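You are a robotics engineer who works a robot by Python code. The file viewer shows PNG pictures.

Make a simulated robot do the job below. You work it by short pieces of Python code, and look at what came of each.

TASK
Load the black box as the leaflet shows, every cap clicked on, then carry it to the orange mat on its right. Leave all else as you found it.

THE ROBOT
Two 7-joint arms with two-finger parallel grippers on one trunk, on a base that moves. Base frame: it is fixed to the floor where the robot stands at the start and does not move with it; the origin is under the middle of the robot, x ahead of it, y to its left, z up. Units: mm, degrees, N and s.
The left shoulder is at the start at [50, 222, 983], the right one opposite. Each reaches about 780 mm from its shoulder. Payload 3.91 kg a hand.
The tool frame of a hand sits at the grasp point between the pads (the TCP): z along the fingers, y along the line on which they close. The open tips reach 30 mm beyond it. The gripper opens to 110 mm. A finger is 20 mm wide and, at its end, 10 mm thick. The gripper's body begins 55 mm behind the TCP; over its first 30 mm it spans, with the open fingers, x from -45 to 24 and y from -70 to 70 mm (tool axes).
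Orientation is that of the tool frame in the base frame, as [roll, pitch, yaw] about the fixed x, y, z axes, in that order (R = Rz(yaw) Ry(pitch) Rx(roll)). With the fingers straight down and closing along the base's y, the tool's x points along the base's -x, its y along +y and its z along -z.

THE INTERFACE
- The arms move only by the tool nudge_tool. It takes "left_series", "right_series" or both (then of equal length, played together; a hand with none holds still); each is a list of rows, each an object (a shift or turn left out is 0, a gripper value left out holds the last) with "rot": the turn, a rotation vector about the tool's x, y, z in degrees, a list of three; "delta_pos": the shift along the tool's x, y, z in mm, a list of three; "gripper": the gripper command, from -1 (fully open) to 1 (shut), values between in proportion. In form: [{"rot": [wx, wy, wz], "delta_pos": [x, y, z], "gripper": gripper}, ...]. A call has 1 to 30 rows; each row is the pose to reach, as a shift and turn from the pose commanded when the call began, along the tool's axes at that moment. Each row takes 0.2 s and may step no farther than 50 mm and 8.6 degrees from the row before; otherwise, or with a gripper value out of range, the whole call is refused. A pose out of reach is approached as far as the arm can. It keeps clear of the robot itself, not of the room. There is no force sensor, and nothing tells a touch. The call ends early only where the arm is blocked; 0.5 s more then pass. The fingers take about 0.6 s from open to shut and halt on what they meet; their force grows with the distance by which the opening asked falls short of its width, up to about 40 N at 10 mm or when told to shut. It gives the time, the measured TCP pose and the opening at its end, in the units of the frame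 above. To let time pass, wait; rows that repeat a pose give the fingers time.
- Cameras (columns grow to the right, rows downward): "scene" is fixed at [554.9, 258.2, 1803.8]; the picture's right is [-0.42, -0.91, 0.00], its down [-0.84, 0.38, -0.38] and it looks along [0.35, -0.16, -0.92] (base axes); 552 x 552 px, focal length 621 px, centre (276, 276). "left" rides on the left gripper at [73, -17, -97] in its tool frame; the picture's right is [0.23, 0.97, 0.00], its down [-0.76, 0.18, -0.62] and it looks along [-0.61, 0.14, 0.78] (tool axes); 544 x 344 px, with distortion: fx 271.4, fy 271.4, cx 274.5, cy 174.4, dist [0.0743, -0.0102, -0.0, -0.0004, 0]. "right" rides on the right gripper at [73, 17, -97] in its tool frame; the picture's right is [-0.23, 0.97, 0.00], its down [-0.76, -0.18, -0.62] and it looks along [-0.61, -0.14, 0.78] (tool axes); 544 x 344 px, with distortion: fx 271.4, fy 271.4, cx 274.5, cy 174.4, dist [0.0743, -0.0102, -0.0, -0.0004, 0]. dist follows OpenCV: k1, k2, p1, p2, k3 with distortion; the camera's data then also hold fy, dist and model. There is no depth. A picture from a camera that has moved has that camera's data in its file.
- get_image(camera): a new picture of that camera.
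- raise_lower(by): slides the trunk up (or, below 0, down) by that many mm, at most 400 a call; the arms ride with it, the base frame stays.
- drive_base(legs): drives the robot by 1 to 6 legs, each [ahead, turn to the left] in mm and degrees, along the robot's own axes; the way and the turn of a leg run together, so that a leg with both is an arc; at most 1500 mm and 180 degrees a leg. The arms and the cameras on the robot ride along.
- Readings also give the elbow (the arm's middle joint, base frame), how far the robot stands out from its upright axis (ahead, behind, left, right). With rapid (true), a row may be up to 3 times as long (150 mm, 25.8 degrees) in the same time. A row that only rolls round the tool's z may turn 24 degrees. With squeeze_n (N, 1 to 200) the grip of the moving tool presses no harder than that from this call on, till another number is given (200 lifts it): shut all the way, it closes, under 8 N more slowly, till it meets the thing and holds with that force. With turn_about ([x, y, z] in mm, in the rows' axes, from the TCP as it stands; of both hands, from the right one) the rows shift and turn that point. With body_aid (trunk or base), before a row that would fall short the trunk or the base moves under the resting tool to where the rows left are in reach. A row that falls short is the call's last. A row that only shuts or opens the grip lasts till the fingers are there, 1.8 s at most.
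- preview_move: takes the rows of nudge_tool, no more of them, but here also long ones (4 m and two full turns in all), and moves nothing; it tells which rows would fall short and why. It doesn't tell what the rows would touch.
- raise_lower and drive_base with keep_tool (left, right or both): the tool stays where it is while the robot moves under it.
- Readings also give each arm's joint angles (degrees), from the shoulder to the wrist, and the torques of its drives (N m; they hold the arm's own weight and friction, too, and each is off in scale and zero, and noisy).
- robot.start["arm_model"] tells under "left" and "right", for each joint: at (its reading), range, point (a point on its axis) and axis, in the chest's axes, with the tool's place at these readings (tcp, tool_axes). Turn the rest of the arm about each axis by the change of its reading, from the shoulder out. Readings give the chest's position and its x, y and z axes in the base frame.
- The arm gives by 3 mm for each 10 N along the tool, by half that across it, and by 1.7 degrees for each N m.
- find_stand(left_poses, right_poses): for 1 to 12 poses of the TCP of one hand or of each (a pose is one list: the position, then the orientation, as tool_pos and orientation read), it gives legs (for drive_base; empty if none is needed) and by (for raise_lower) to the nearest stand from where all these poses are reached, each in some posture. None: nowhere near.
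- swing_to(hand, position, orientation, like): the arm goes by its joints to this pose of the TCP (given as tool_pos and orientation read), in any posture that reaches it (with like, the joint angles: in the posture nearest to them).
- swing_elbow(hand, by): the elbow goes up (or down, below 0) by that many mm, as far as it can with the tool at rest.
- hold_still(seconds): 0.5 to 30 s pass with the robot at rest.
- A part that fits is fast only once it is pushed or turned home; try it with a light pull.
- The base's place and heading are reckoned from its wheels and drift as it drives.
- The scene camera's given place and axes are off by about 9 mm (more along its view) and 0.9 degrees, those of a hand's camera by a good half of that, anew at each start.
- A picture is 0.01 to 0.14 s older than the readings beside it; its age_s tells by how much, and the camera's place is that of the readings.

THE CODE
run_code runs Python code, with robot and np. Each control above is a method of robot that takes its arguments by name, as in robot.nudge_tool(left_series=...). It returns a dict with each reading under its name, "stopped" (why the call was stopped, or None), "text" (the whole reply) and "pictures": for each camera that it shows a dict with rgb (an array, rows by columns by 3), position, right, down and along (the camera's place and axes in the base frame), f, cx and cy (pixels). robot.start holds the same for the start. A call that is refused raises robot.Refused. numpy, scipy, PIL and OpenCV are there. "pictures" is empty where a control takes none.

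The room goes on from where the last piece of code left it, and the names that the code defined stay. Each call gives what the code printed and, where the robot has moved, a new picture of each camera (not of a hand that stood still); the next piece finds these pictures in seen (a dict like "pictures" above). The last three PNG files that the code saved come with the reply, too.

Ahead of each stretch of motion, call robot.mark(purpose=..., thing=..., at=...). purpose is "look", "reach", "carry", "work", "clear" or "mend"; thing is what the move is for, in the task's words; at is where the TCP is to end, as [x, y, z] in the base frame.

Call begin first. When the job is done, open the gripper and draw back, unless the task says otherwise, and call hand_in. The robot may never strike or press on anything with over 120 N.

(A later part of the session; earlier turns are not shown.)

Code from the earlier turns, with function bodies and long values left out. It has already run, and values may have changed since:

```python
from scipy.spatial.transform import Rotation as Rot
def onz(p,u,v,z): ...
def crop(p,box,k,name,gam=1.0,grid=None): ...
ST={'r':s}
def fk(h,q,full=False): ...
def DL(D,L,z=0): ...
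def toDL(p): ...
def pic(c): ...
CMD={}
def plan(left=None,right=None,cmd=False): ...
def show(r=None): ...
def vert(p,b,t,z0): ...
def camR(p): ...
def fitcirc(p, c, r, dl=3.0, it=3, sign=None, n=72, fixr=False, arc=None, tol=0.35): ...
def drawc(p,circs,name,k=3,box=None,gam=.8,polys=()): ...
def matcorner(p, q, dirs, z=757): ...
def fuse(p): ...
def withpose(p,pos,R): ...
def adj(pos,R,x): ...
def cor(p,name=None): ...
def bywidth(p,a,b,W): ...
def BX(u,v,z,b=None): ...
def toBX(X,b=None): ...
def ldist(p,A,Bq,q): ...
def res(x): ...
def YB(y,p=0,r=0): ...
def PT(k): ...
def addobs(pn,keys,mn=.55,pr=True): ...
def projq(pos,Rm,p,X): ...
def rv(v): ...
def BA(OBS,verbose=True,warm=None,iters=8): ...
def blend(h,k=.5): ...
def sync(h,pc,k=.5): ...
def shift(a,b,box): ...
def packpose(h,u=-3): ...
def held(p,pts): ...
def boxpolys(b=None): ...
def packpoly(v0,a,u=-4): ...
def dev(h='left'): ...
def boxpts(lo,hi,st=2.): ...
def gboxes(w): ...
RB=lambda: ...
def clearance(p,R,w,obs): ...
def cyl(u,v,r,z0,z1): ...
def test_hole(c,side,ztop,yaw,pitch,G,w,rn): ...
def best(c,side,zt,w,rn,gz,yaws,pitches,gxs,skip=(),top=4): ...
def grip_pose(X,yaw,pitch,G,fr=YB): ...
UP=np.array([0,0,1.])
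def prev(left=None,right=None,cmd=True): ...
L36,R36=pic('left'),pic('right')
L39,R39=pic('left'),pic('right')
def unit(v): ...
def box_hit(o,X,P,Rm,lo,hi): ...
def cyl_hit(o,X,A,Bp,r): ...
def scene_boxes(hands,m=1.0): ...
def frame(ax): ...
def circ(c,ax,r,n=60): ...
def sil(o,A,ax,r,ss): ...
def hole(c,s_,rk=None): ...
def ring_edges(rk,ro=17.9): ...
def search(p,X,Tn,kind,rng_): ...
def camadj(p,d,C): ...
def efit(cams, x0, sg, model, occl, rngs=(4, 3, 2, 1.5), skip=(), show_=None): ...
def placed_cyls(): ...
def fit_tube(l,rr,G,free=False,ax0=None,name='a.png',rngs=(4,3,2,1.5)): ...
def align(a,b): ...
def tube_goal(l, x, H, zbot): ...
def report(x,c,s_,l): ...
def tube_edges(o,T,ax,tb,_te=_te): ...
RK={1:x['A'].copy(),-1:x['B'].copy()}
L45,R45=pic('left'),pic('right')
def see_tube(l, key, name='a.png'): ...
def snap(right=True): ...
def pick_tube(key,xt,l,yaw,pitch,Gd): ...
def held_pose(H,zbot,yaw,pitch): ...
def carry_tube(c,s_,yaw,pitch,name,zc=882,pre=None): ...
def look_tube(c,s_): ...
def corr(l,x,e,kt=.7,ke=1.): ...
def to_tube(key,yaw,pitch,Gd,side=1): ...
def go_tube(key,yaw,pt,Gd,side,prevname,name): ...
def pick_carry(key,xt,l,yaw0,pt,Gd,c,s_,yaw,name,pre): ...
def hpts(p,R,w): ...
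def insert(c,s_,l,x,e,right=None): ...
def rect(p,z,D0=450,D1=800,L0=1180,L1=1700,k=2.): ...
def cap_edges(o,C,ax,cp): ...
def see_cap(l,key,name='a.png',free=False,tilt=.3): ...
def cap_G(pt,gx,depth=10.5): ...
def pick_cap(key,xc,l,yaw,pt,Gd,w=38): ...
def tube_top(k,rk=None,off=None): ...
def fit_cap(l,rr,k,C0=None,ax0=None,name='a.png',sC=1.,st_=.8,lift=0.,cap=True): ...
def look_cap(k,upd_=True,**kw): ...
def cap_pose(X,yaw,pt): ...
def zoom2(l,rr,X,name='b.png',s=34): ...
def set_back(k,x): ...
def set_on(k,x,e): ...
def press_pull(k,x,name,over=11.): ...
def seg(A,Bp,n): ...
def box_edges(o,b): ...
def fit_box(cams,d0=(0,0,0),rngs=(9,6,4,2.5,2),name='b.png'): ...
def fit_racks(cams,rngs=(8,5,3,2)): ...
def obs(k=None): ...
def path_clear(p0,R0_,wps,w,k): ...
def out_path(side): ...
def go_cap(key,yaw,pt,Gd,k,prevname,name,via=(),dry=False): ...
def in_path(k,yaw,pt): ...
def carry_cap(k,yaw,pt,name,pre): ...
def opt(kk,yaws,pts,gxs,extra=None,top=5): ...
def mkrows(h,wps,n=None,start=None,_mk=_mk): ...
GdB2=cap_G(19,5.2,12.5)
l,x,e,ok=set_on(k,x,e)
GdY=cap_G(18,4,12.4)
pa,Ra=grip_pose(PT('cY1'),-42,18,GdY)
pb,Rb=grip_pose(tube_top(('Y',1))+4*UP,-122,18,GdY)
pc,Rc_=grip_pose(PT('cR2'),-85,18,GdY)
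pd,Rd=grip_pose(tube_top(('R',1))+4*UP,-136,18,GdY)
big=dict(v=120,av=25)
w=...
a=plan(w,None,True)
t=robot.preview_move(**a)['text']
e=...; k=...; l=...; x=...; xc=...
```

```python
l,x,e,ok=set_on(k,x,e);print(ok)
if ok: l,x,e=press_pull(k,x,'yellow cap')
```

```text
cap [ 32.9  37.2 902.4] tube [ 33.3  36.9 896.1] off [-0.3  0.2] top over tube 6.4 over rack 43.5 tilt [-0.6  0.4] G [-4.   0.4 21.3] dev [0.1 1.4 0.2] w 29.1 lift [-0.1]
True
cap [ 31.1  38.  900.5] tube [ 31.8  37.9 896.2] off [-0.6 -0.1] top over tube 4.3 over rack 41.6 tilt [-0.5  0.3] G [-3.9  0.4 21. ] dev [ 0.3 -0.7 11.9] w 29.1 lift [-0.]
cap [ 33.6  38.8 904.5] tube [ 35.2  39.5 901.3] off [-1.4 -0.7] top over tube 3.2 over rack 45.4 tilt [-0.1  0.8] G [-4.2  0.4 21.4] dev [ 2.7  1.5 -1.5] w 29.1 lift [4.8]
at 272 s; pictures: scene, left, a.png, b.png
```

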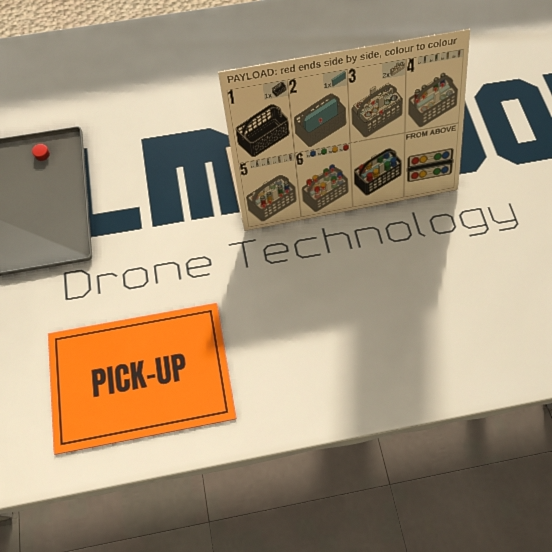

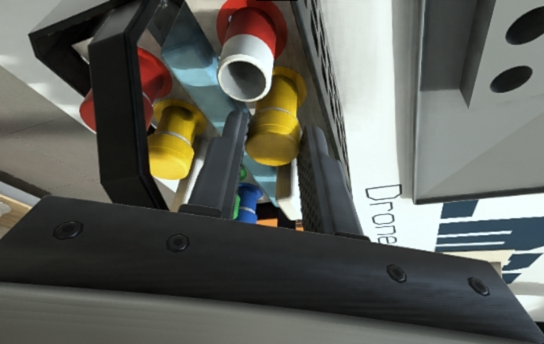

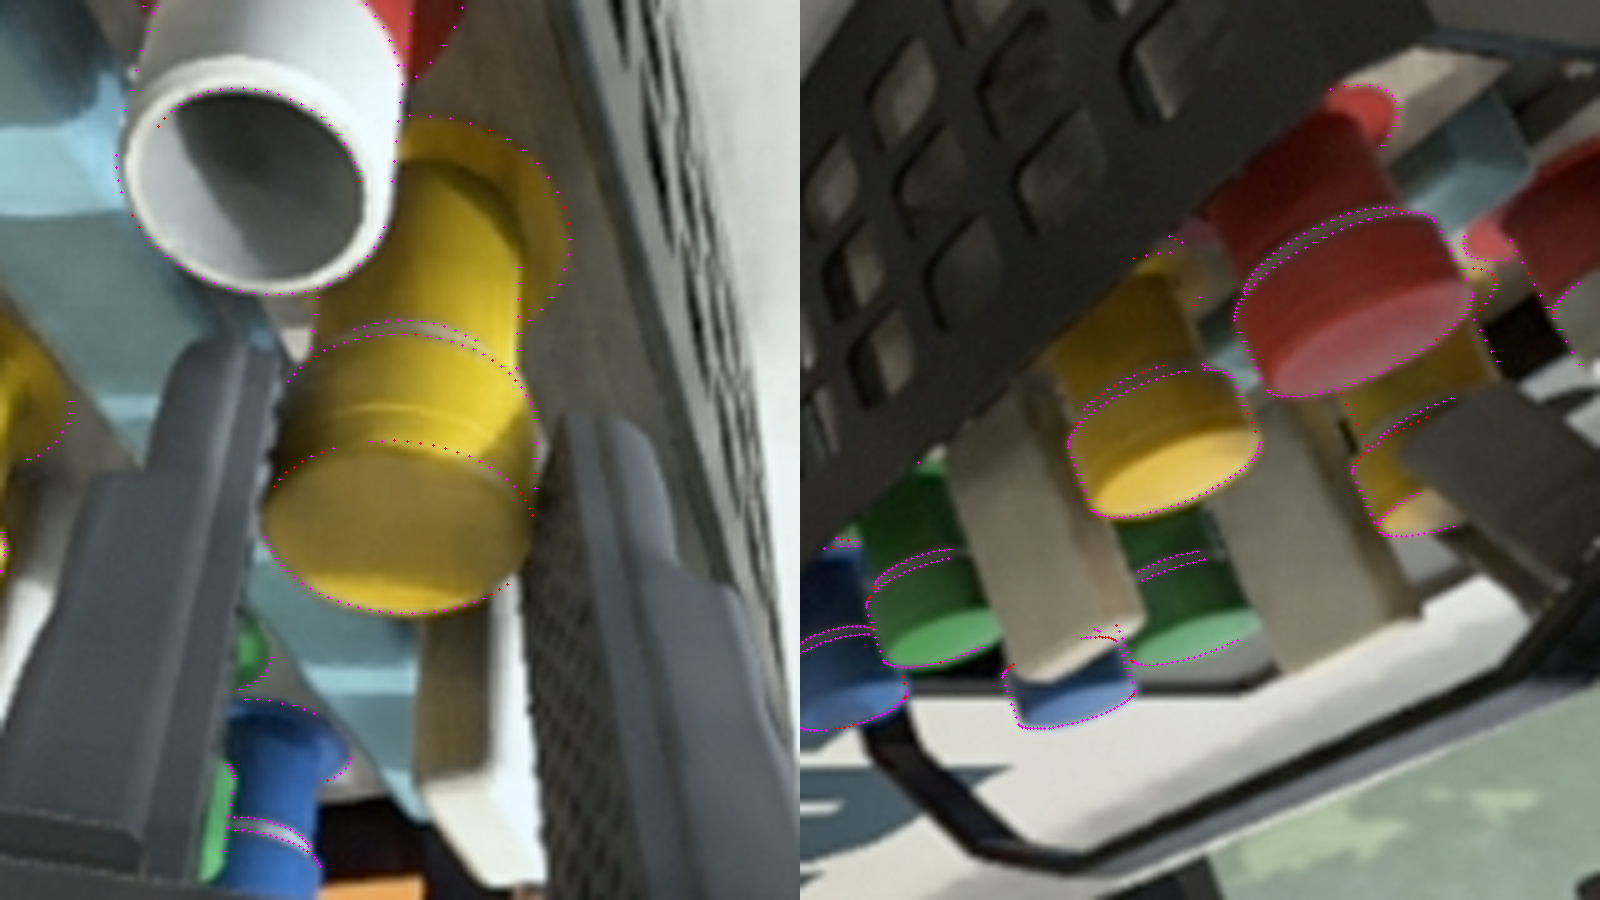

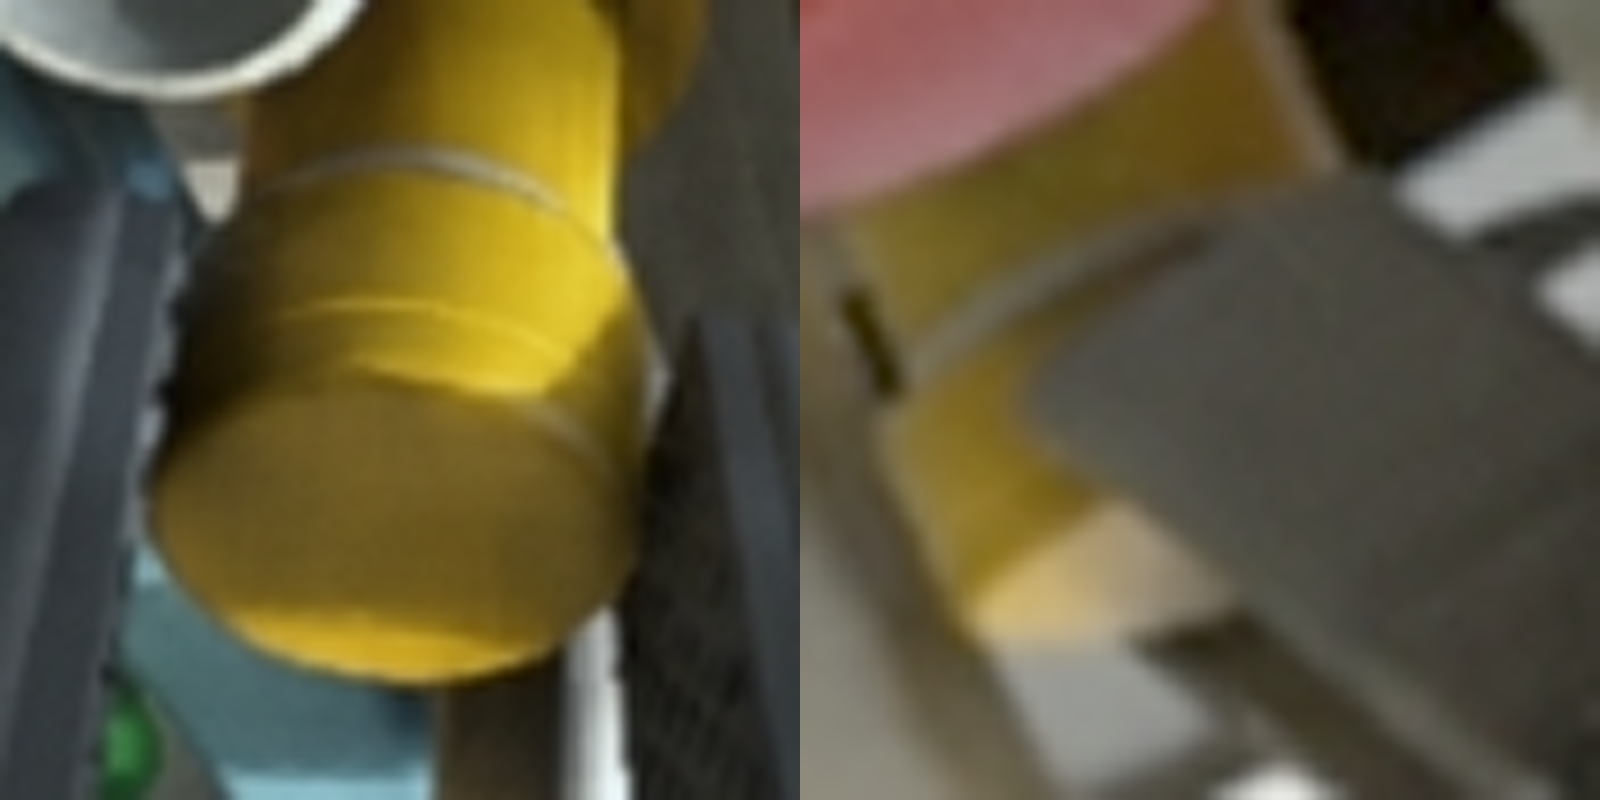

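```python
set_back(k,x)
GdR2=cap_G(18,4.5,12.4)
l,xc=go_cap('cR2',-88,18,GdR2,k,'yellow cap','red cap')
if l is not None: l=pick_cap('cR2',xc,l,-88,18,GdR2)
if l is not None:
    k=('R',1);l,x,e=carry_cap(k,-136,18,'red cap',[(-45,60,75,-96,18)])
```

```text
set back, dev [1.8 1.2 2.1]
way out {'handle': (4.8, 920), 'tab': (3.3, 920), 'rim': (14.7, 920), 'nb': (8.5, 920)}
t 276.6 stopped None chest [1290.4, 1085.1, 1103.6]
  left DL [ 716.1 1297.1  803.1] yaw -90.5 pitch 17.9 roll -0.2 w 43.8 dev [ 1.3 -1.  -0.7] q [93.0, 67.0, -120.0, 68.0, -86.0, 49.0, -156.0]
  right DL [  66.2 1669.9 1010. ] yaw -66.9 pitch 30.9 roll -0.2 w 7.0 dev [-1.3 -0.7  0. ] q [109.0, 72.0, -95.0, 129.0, -84.0, 66.0, -167.0]
cR2 at [ 712.9 1288.   768.7] map [ 714.7 1287.1  768.6] tilt [-0.1  0.1] in tool [ 1.9 -2.3 35.5]  
cR2 at [ 713.5 1287.8  768.7] map [ 714.7 1287.1  768.6] tilt [-0.   0.1] in tool [-4.1  0.2 21.4]  
dev [ 0.1 -0.8 -0. ]
cR2 at [ 714.1 1287.1  768.9] map [ 714.7 1287.1  768.6] tilt [-0.3  0.4] in tool [-4.8  0.  22. ]  
w 28.8
way in {'handle': (5.8, 942), 'tab': (35.6, 942), 'rim': (14.8, 920), 'nb': (5.0, 924)}
left hand would fall short: row 11, 12, 13 (row 11: joint 4 at its end (1 is at the shoulder); short by 40.0 mm and 4.0 degrees; another posture of the arm reaches the last pose; with body_aid the robot looks for a place from which the rows are in reach)
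at 278 s; pictures: scene, left, a.png
```

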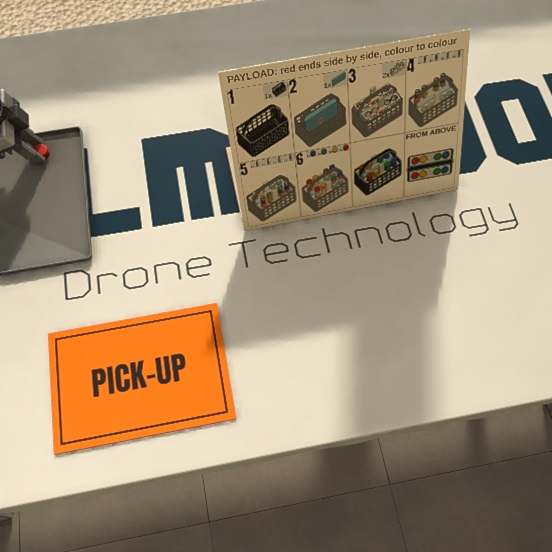

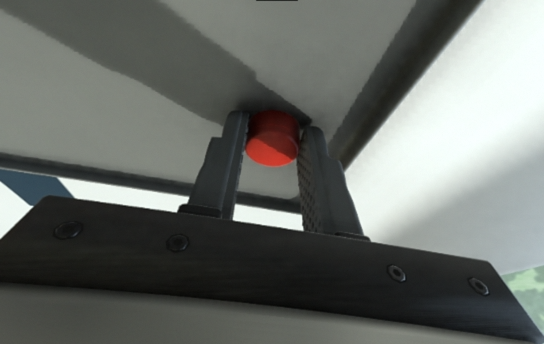

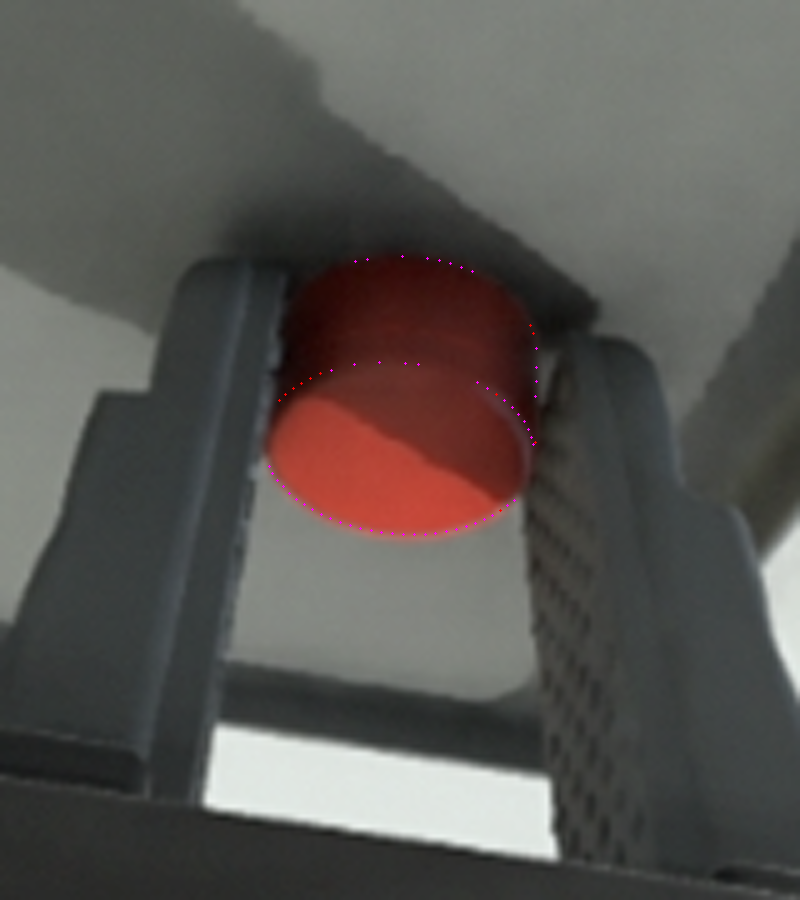

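```python
_ip=in_path
def in_path2(k,yaw,pt):
    w,p,R=_ip(k,yaw,pt);q=w[1]['p'];u,v,z=toBX(q)
    return [dict(p=BX(u-62,v+36,z+14),R=R,v=44,av=8.3),dict(p=BX(u-4,v+3,z+4),v=34),dict(p=p+6*UP,v=16),dict(p=p,n=1)],p,R
in_path=in_path2
l,x,e=carry_cap(k,-136,18,'red cap',[(-45,50,75,-96,18)])
in_path=_ip
```

```text
way in {'handle': (5.9, 942), 'tab': (35.6, 942), 'rim': (14.8, 920), 'nb': (5.0, 920)}
t 281.4 stopped None chest [1291.1, 1085.2, 1101.7]
  left DL [ 379.3 1628.5  934.1] yaw -138.4 pitch 18.0 roll 0.2 w 28.8 dev [-0.1  1.4 -1.7] q [113.0, 42.0, -109.0, 141.0, -100.0, 69.0, -106.0]
  right DL [  66.3 1669.8 1010.2] yaw -66.9 pitch 30.9 roll -0.2 w 7.0 dev [-1.2 -0.8  0.2] q [109.0, 72.0, -95.0, 129.0, -84.0, 66.0, -167.0]
racks [  0.3  39.6  -0.4 857.8] [ -1.5 -34.7  -0.  857.9] were [ -0.1  38.1  -0.2 858.6] [ -1.4 -35.2   0.1 858.9]
cap [ 74.   38.9 915.9] tube [ 71.9  39.2 894.7] off [ 2.3 -0.3] top over tube 21.2 over rack 58.1 tilt [0.1 0.7] G [-4.2  0.1 21. ] dev [ 0.2  1.4 -1.7] w 28.8 lift [-0.4]
at 281 s; pictures: scene, left, a.png
```

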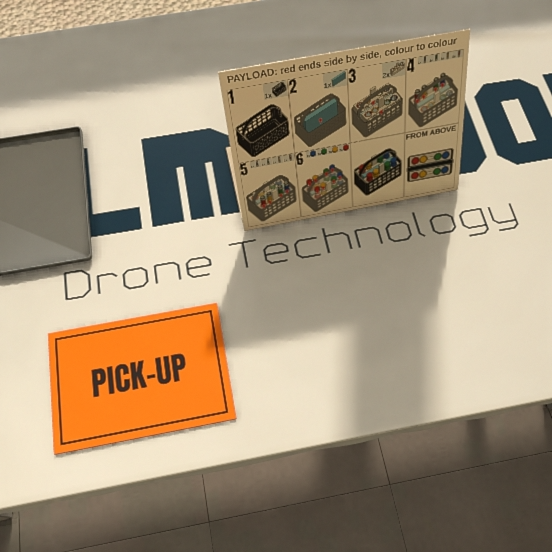

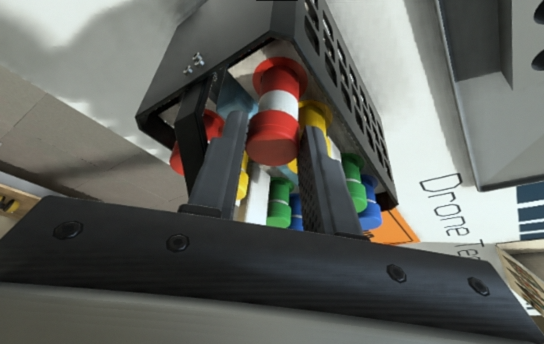

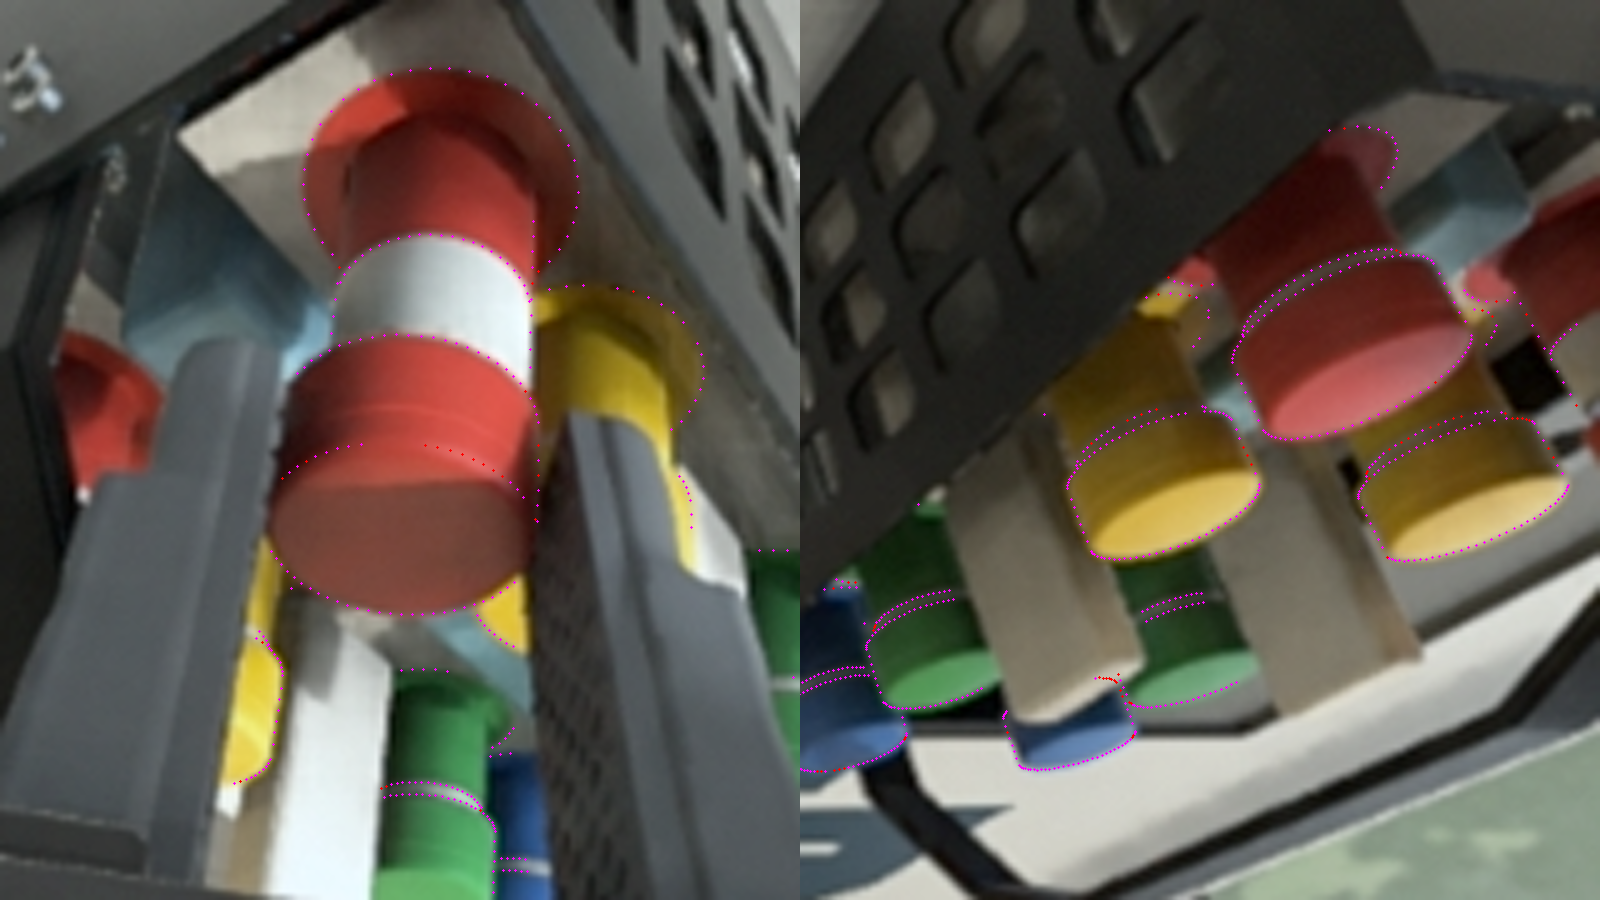

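```python
l,x,e,ok=set_on(k,x,e*.92);print(ok)
if ok: l,x,e=press_pull(k,x,'red cap')
```

```text
cap [ 70.8  39.3 901. ] tube [ 71.2  39.1 895.6] off [-0.6 -0.2] top over tube 5.4 over rack 42.3 tilt [-1.1 -0.3] G [-4.7  0.3 22.1] dev [0.3 0.2 0.5] w 28.8 lift [-0.4]
True
cap [ 70.9  37.  899.8] tube [ 71.2  37.1 895.5] off [-0.4 -0.3] top over tube 4.3 over rack 40.7 tilt [-1.2 -0.2] G [-4.4  0.3 21.5] dev [-2.2  0.9  9.5] w 28.8 lift [-0.8]
cap [ 71.5  39.6 905.4] tube [ 71.7  39.8 900.8] off [-0.1 -0.2] top over tube 4.6 over rack 46.0 tilt [-0.2  0.3] G [-4.8  0.4 22. ] dev [ 0.5  1.2 -1.6] w 28.8 lift [4.1]
at 284 s; pictures: scene, left, a.png, b.png
```

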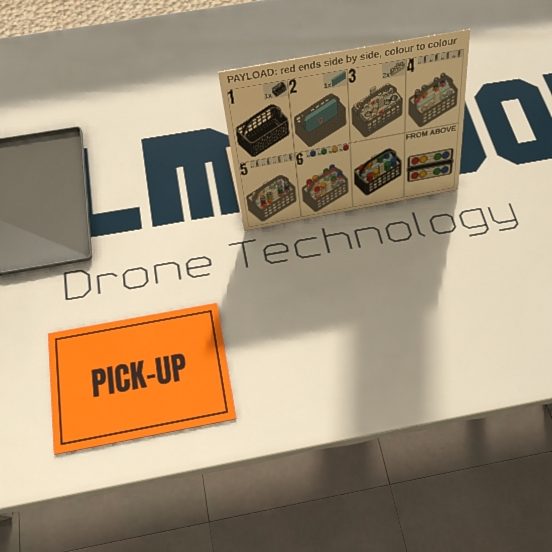

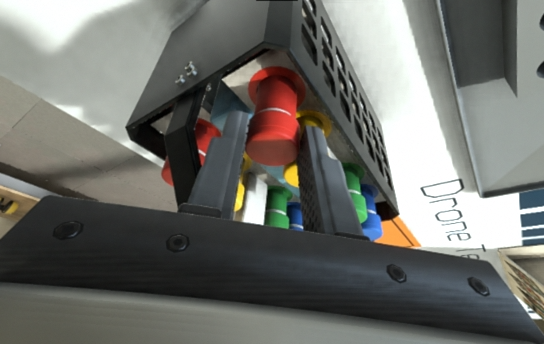

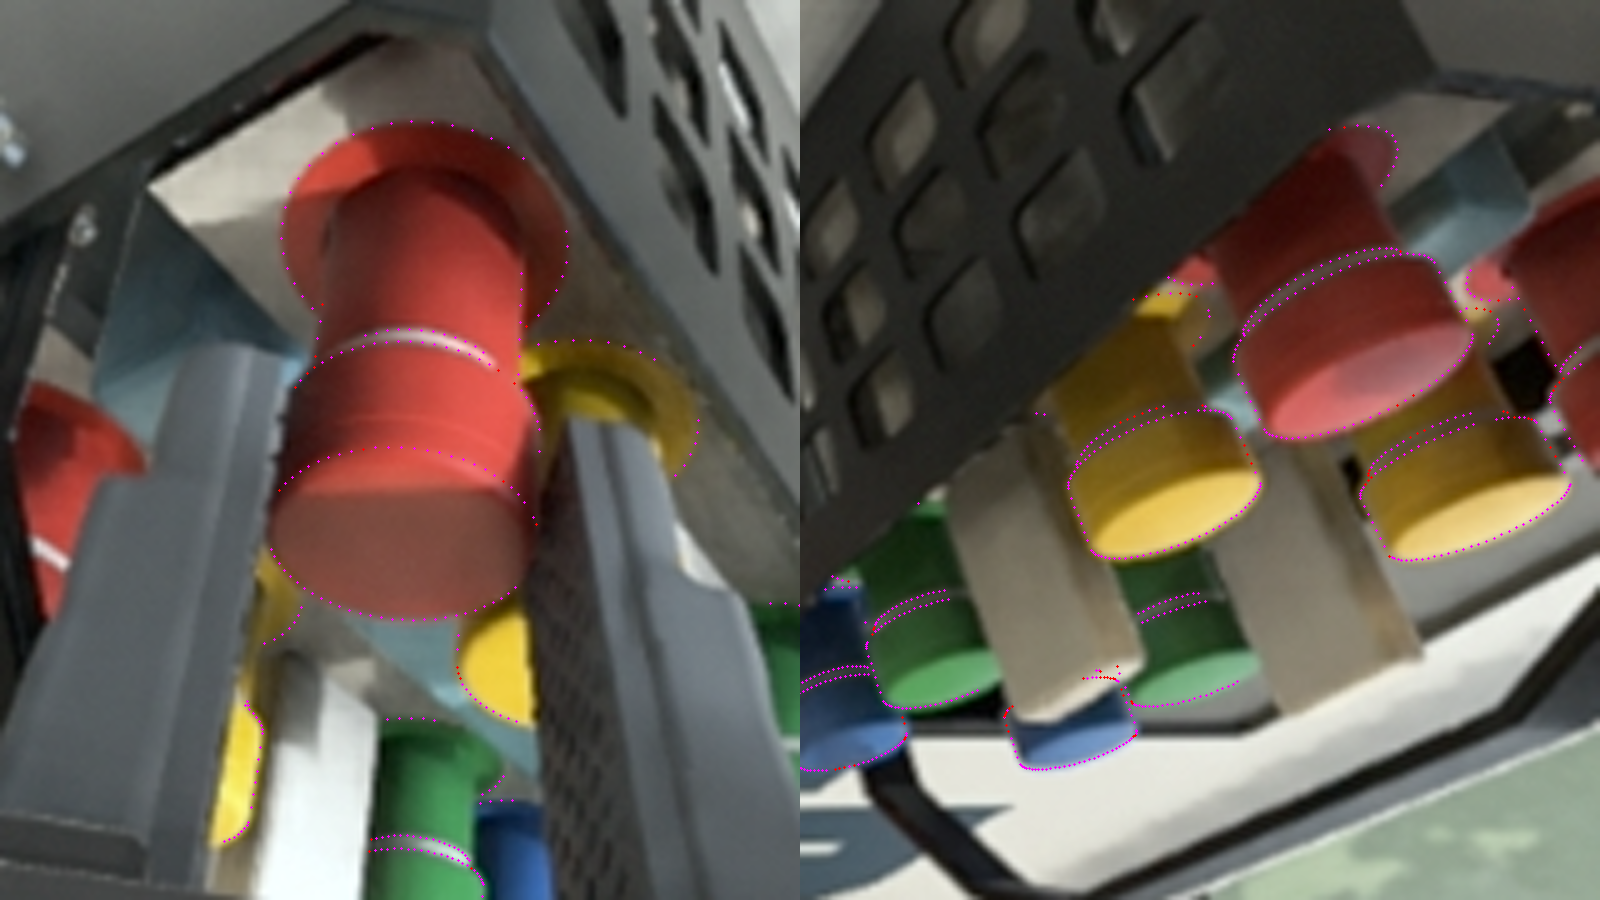

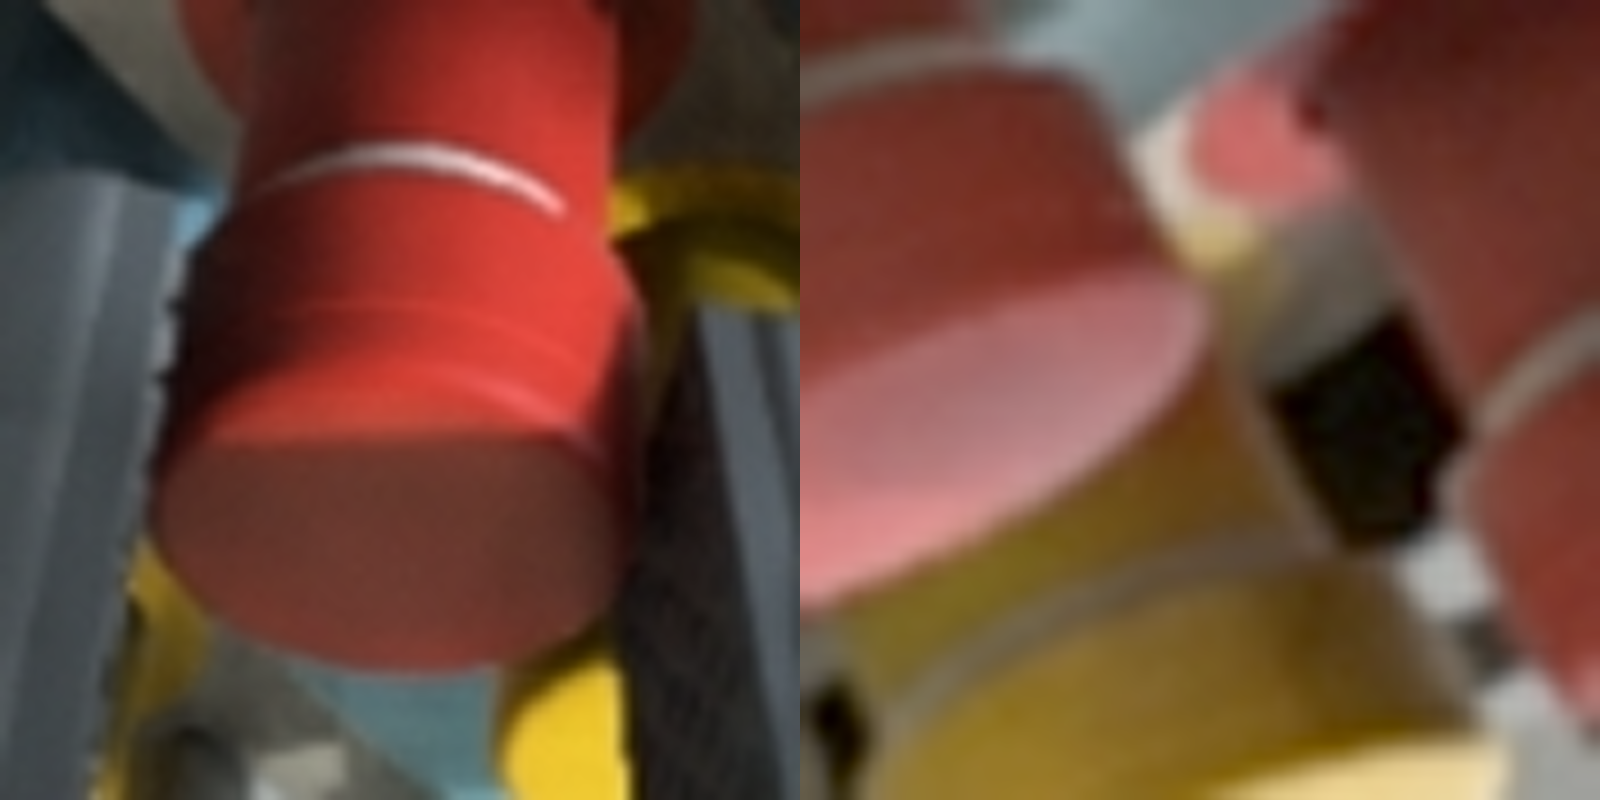

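```python
set_back(k,x)
l,rr=snap();b,d,sd,st=fit_box([l,rr],rngs=(5,3,2),name=None);print(d.round(1),st)
c0,Rc=CMD['left'];zt=Rc.apply([0,0,1])
def bar_pose(th,yaw=-90): return grip_pose(BX(0,0,959),yaw,th,(0,0,10))
MAT=np.array(DL(229.3,1150,0))
for th in(50,56,62,68):
    pg,Rg=bar_pose(th);o=obs();print(th,np.round(toBX(pg),1),clearance(pg,Rg,40,o),end=' ')
    for dD,dL in((0,0),(10,12)):
        sh=np.array(DL(229.3+dD,1150+dL,0))-np.array(BX(0,0,0))
        w=[dict(p=c0-30*zt,v=30),dict(p=c0-30*zt+55*UP,v=50),dict(p=pg+50*UP,R=Rg,v=50,av=8.5),dict(p=pg,v=50),dict(p=pg+30*UP,v=50),dict(p=pg+sh+30*UP,v=50),dict(p=pg+sh,v=50)]
        t=robot.preview_move(**plan(w,None,True))['text'];print('|',dD,dL,t[:260])
print(ST['r']['left_elbow'],toDL(ST['r']['left_elbow']))
```

```text
set back, dev [ 0.7 -0.3 -0.4]
[-1.2  1.  -0. ] [{'end': (10, 0.09), 'side': (39, 0.07)}, {'end': (13, 0.26), 'handle': (63, 0.61), 'side': (27, 0.07)}]
50 [  7.7   0.  965.4] {'handle': 10.0, 'tab': 20.5, 'rim': 70.4, 'nb': 39.1} | 0 0 left hand would fall short: row 19, 20 (row 19: the arm is stretched; short by 37.0 mm and 0.0 degrees; no clear posture reaches the last pose from here; it does with the base 100.0 mm ahead and 0.0 to the left; with body_aid the robot looks for a place from w
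| 10 12 left hand would fall short: row 18, 19 (row 18: the arm is stretched; short by 20.0 mm and 0.0 degrees; no clear posture reaches the last pose from here; it does with the base 100.0 mm ahead and 0.0 to the left; with body_aid the robot looks for a place from w
56 [  8.3   0.  964.6] {'handle': 10.0, 'tab': 21.5, 'rim': 56.3, 'nb': 39.6} | 0 0 left hand would fall short: row 19, 20 (row 19: the arm is stretched; short by 24.0 mm and 0.0 degrees; no clear posture reaches the last pose from here; it does with the base 100.0 mm ahead and 0.0 to the left; with body_aid the robot looks for a place from w
| 10 12 left hand would fall short: row 19, 20 (row 19: the arm is stretched; short by 8.0 mm and 0.0 degrees; no clear posture reaches the last pose from here; it does with the base 100.0 mm ahead and 0.0 to the left; with body_aid the robot looks for a place from wh
62 [  8.8   0.  963.7] {'handle': 10.0, 'tab': 22.8, 'rim': 42.0, 'nb': 40.5} | 0 0 left hand would fall short: row 19, 20 (row 19: the arm is stretched; short by 13.0 mm and 0.0 degrees; no clear posture reaches the last pose from here; it does with the base 100.0 mm ahead and 0.0 to the left; with body_aid the robot looks for a place from w
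| 10 12 left hand would fall short: row 20 (row 20: the arm is stretched; short by 30.0 mm and 0.0 degrees; no clear posture reaches the last pose from here; it does with the base 100.0 mm ahead and 0.0 to the left; with body_aid the robot looks for a place from which
68 [  9.3   0.  962.7] {'handle': 9.0, 'tab': 24.2, 'rim': 27.6, 'nb': 34.8} | 0 0 left hand would fall short: row 20, 21 (row 20: the arm is stretched; short by 7.0 mm and 0.0 degrees; no clear posture reaches the last pose from here; it does with the base 100.0 mm ahead and 0.0 to the left; with body_aid the robot looks for a place from wh
| 10 12 left hand would fall short: row 21 (row 21: the arm is stretched; short by 17.0 mm and 0.0 degrees; no clear posture reaches the last pose from here; it does with the base 100.0 mm ahead and 0.0 to the left; with body_aid the robot looks for a place from which
[1463.9, 626.7, 1180.0] [ 677.3 1555.2 1180. ]
at 285 s; pictures: scene, left
```

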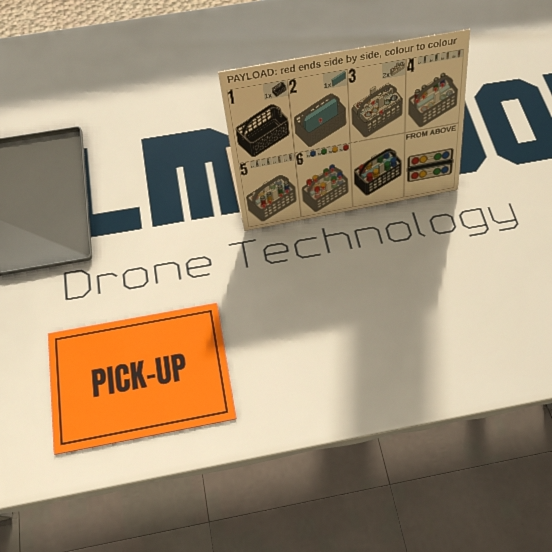

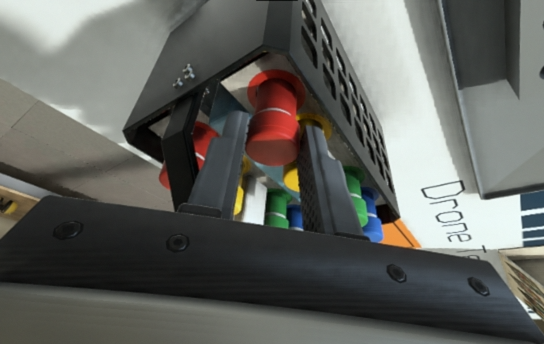

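```python
s=cor(pic('scene'),'S46');oc=[toDL(onz(s,u,v,753))[:2]+[43,-12.6] for u,v in((48.2,333),(216.5,302.7),(235.7,418),(54,454))];print(np.round(oc,1),np.mean(oc,0))
ic=[toDL(onz(s,u,v,753))[:2]+[43,-12.6] for u,v in((55.5,339),(211,310.3),(227,412),(60.5,443.5))];print(np.round(ic,1),np.mean(ic,0))
def set_pose(pg,Rg,dD,dL,rot):
    Q=Rot.from_euler('z',rot,degrees=True);B0=np.array(BX(0,0,0));return np.array(DL(229.3+dD,1150+dL,0))+Q.apply(pg-B0),Q*Rg
for th in(58,64):
    pg,Rg=bar_pose(th)
    for dD,dL,rot in((5,10,-6),(5,12,-9),(8,15,-6),(8,15,-9),(5,10,-12)):
        out=[]
        for mar in(0,10,20):
            ps,Rs=set_pose(pg,Rg,dD-mar*.5,dL-mar*.87,rot)
            w=[dict(p=c0-30*zt,v=30),dict(p=c0-30*zt+55*UP,v=50),dict(p=pg+50*UP,R=Rg,v=50,av=8.5),dict(p=pg,v=50),dict(p=pg+30*UP,v=50),dict(p=ps+30*UP,R=Rs,v=50),dict(p=ps-3*UP,v=50)]
            t=robot.preview_move(**plan(w,None,True))['text'];out.append(t.startswith('every'))
        print(th,dD,dL,rot,out)
```

```text
[[ 335.6 1296.3]
 [ 332.6  998.4]
 [ 124.6 1000.5]
 [ 126.6 1298.8]] [ 229.8 1148.5]
[[ 322.  1284.4]
 [ 320.3 1010.3]
 [ 137.2 1012.9]
 [ 141.2 1287.4]] [ 230.2 1148.7]
58 5 10 -6 [False, False, False]
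58 5 12 -9 [False, False, False]
58 8 15 -6 [False, False, False]
58 8 15 -9 [False, False, False]
58 5 10 -12 [False, False, False]
64 5 10 -6 [False, False, False]
64 5 12 -9 [False, False, False]
64 8 15 -6 [False, False, False]
64 8 15 -9 [True, False, False]
64 5 10 -12 [False, False, False]
at 285 s; pictures: scene
```

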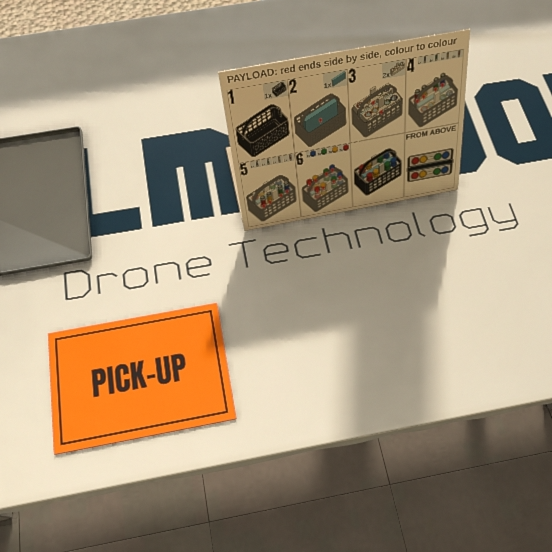

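```python
r_=ST['r'];print({k_:v for k_,v in r_.items() if 'chest' in k_ or 'trunk' in k_ or 'base' in k_ or 'stand' in k_})
print(r_['text'][:1800])
q=np.array(r_['left_joint angles'],float);pp,Rt,pts,axs=fk('left',q,True);print(pts.round(1),pp.round(1));print(np.linalg.norm(pp-pts[5]),np.linalg.norm(pts[5]-pts[1]))
for q4 in(2,10,20,30,40):
    q2=q.copy();q2[3]=q4;pp,Rt,pts,axs=fk('left',q2,True);print(q4,np.linalg.norm(pts[5]-pts[1]).round(1))
```

```text
{'trunk travel left (down, up)': [-342.0, 140.0], 'stands out': [430.0, 293.0, 475.0, 562.0], 'chest position': [1290.4, 1084.8, 1099.0], 'chest axes': [[-0.578, -0.816, -0.0001], [0.816, -0.578, 0.0], [0.0, -0.0001, 1.0]]}
time: 284.6
left_tool_pos: [1191.0, 762.8, 919.5]
left_orientation: [179.7, 18.3, 28.3]
left_width: 28.8
left_joint angles: [112.3, 41.9, -111.6, 140.5, -102.6, 67.8, -105.6]
left_joint torques: [8.03, -0.94, 4.26, -0.83, -0.28, -0.03, 0.12]
left_elbow: [1463.9, 626.7, 1180.0]
right_tool_pos: [896.6, 879.5, 1011.1]
right_orientation: [-179.8, 30.9, 99.8]
right_width: 7.0
right_joint angles: [109.5, 72.2, -94.9, 128.5, -83.5, 66.8, -167.3]
right_joint torques: [7.33, -3.12, 7.54, -0.05, -0.15, -0.47, 0.0]
right_elbow: [791.2, 1251.4, 1131.0]
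left joints allow a turn about the tool's z of: [70.0, -280.0]
trunk travel left (down, up): [-342.0, 140.0]
robot x, y, heading: [1293.0, 1084.3, -125.4]
stands out: [430.0, 293.0, 475.0, 562.0]
chest position: [1290.4, 1084.8, 1099.0]
chest axes: [[-0.578, -0.816, -0.0001], [0.816, -0.578, 0.0], [0.0, -0.0001, 1.0]]
[[ 50.  157.8   0. ]
 [ 50.  222.2   0. ]
 [111.5 281.9  25.2]
 [269.2 407.1  82. ]
 [281.9 316.9  57.7]
 [266.8 129.8   1.9]
 [282.4 122.3 -50.3]] [ 320.7  104.1 -178.4]
190.00002610794917 235.66381443281674
2 586.2
10 586.9
20 583.7
30 576.0
40 564.0
at 285 s; pictures: none, as the robot has not moved
```

```python
crop(L39,(0,20,260,240),5,'a.png',.7,grid=20);crop(L45,(0,20,260,240),5,'b.png',.7,grid=20);crop(L36,(0,20,260,240),5,'c.png',.7,grid=20)
for n in('L39','L45','L36'): print(n,toDL(cor(n)['position']))
```

```text
L39 [ 437.5 1429.4 1087.7]
L45 [ 619.5 1544.6  975.5]
L36 [ 604.6 1478.9  979.4]
at 285 s; pictures: a.png, b.png, c.png
```

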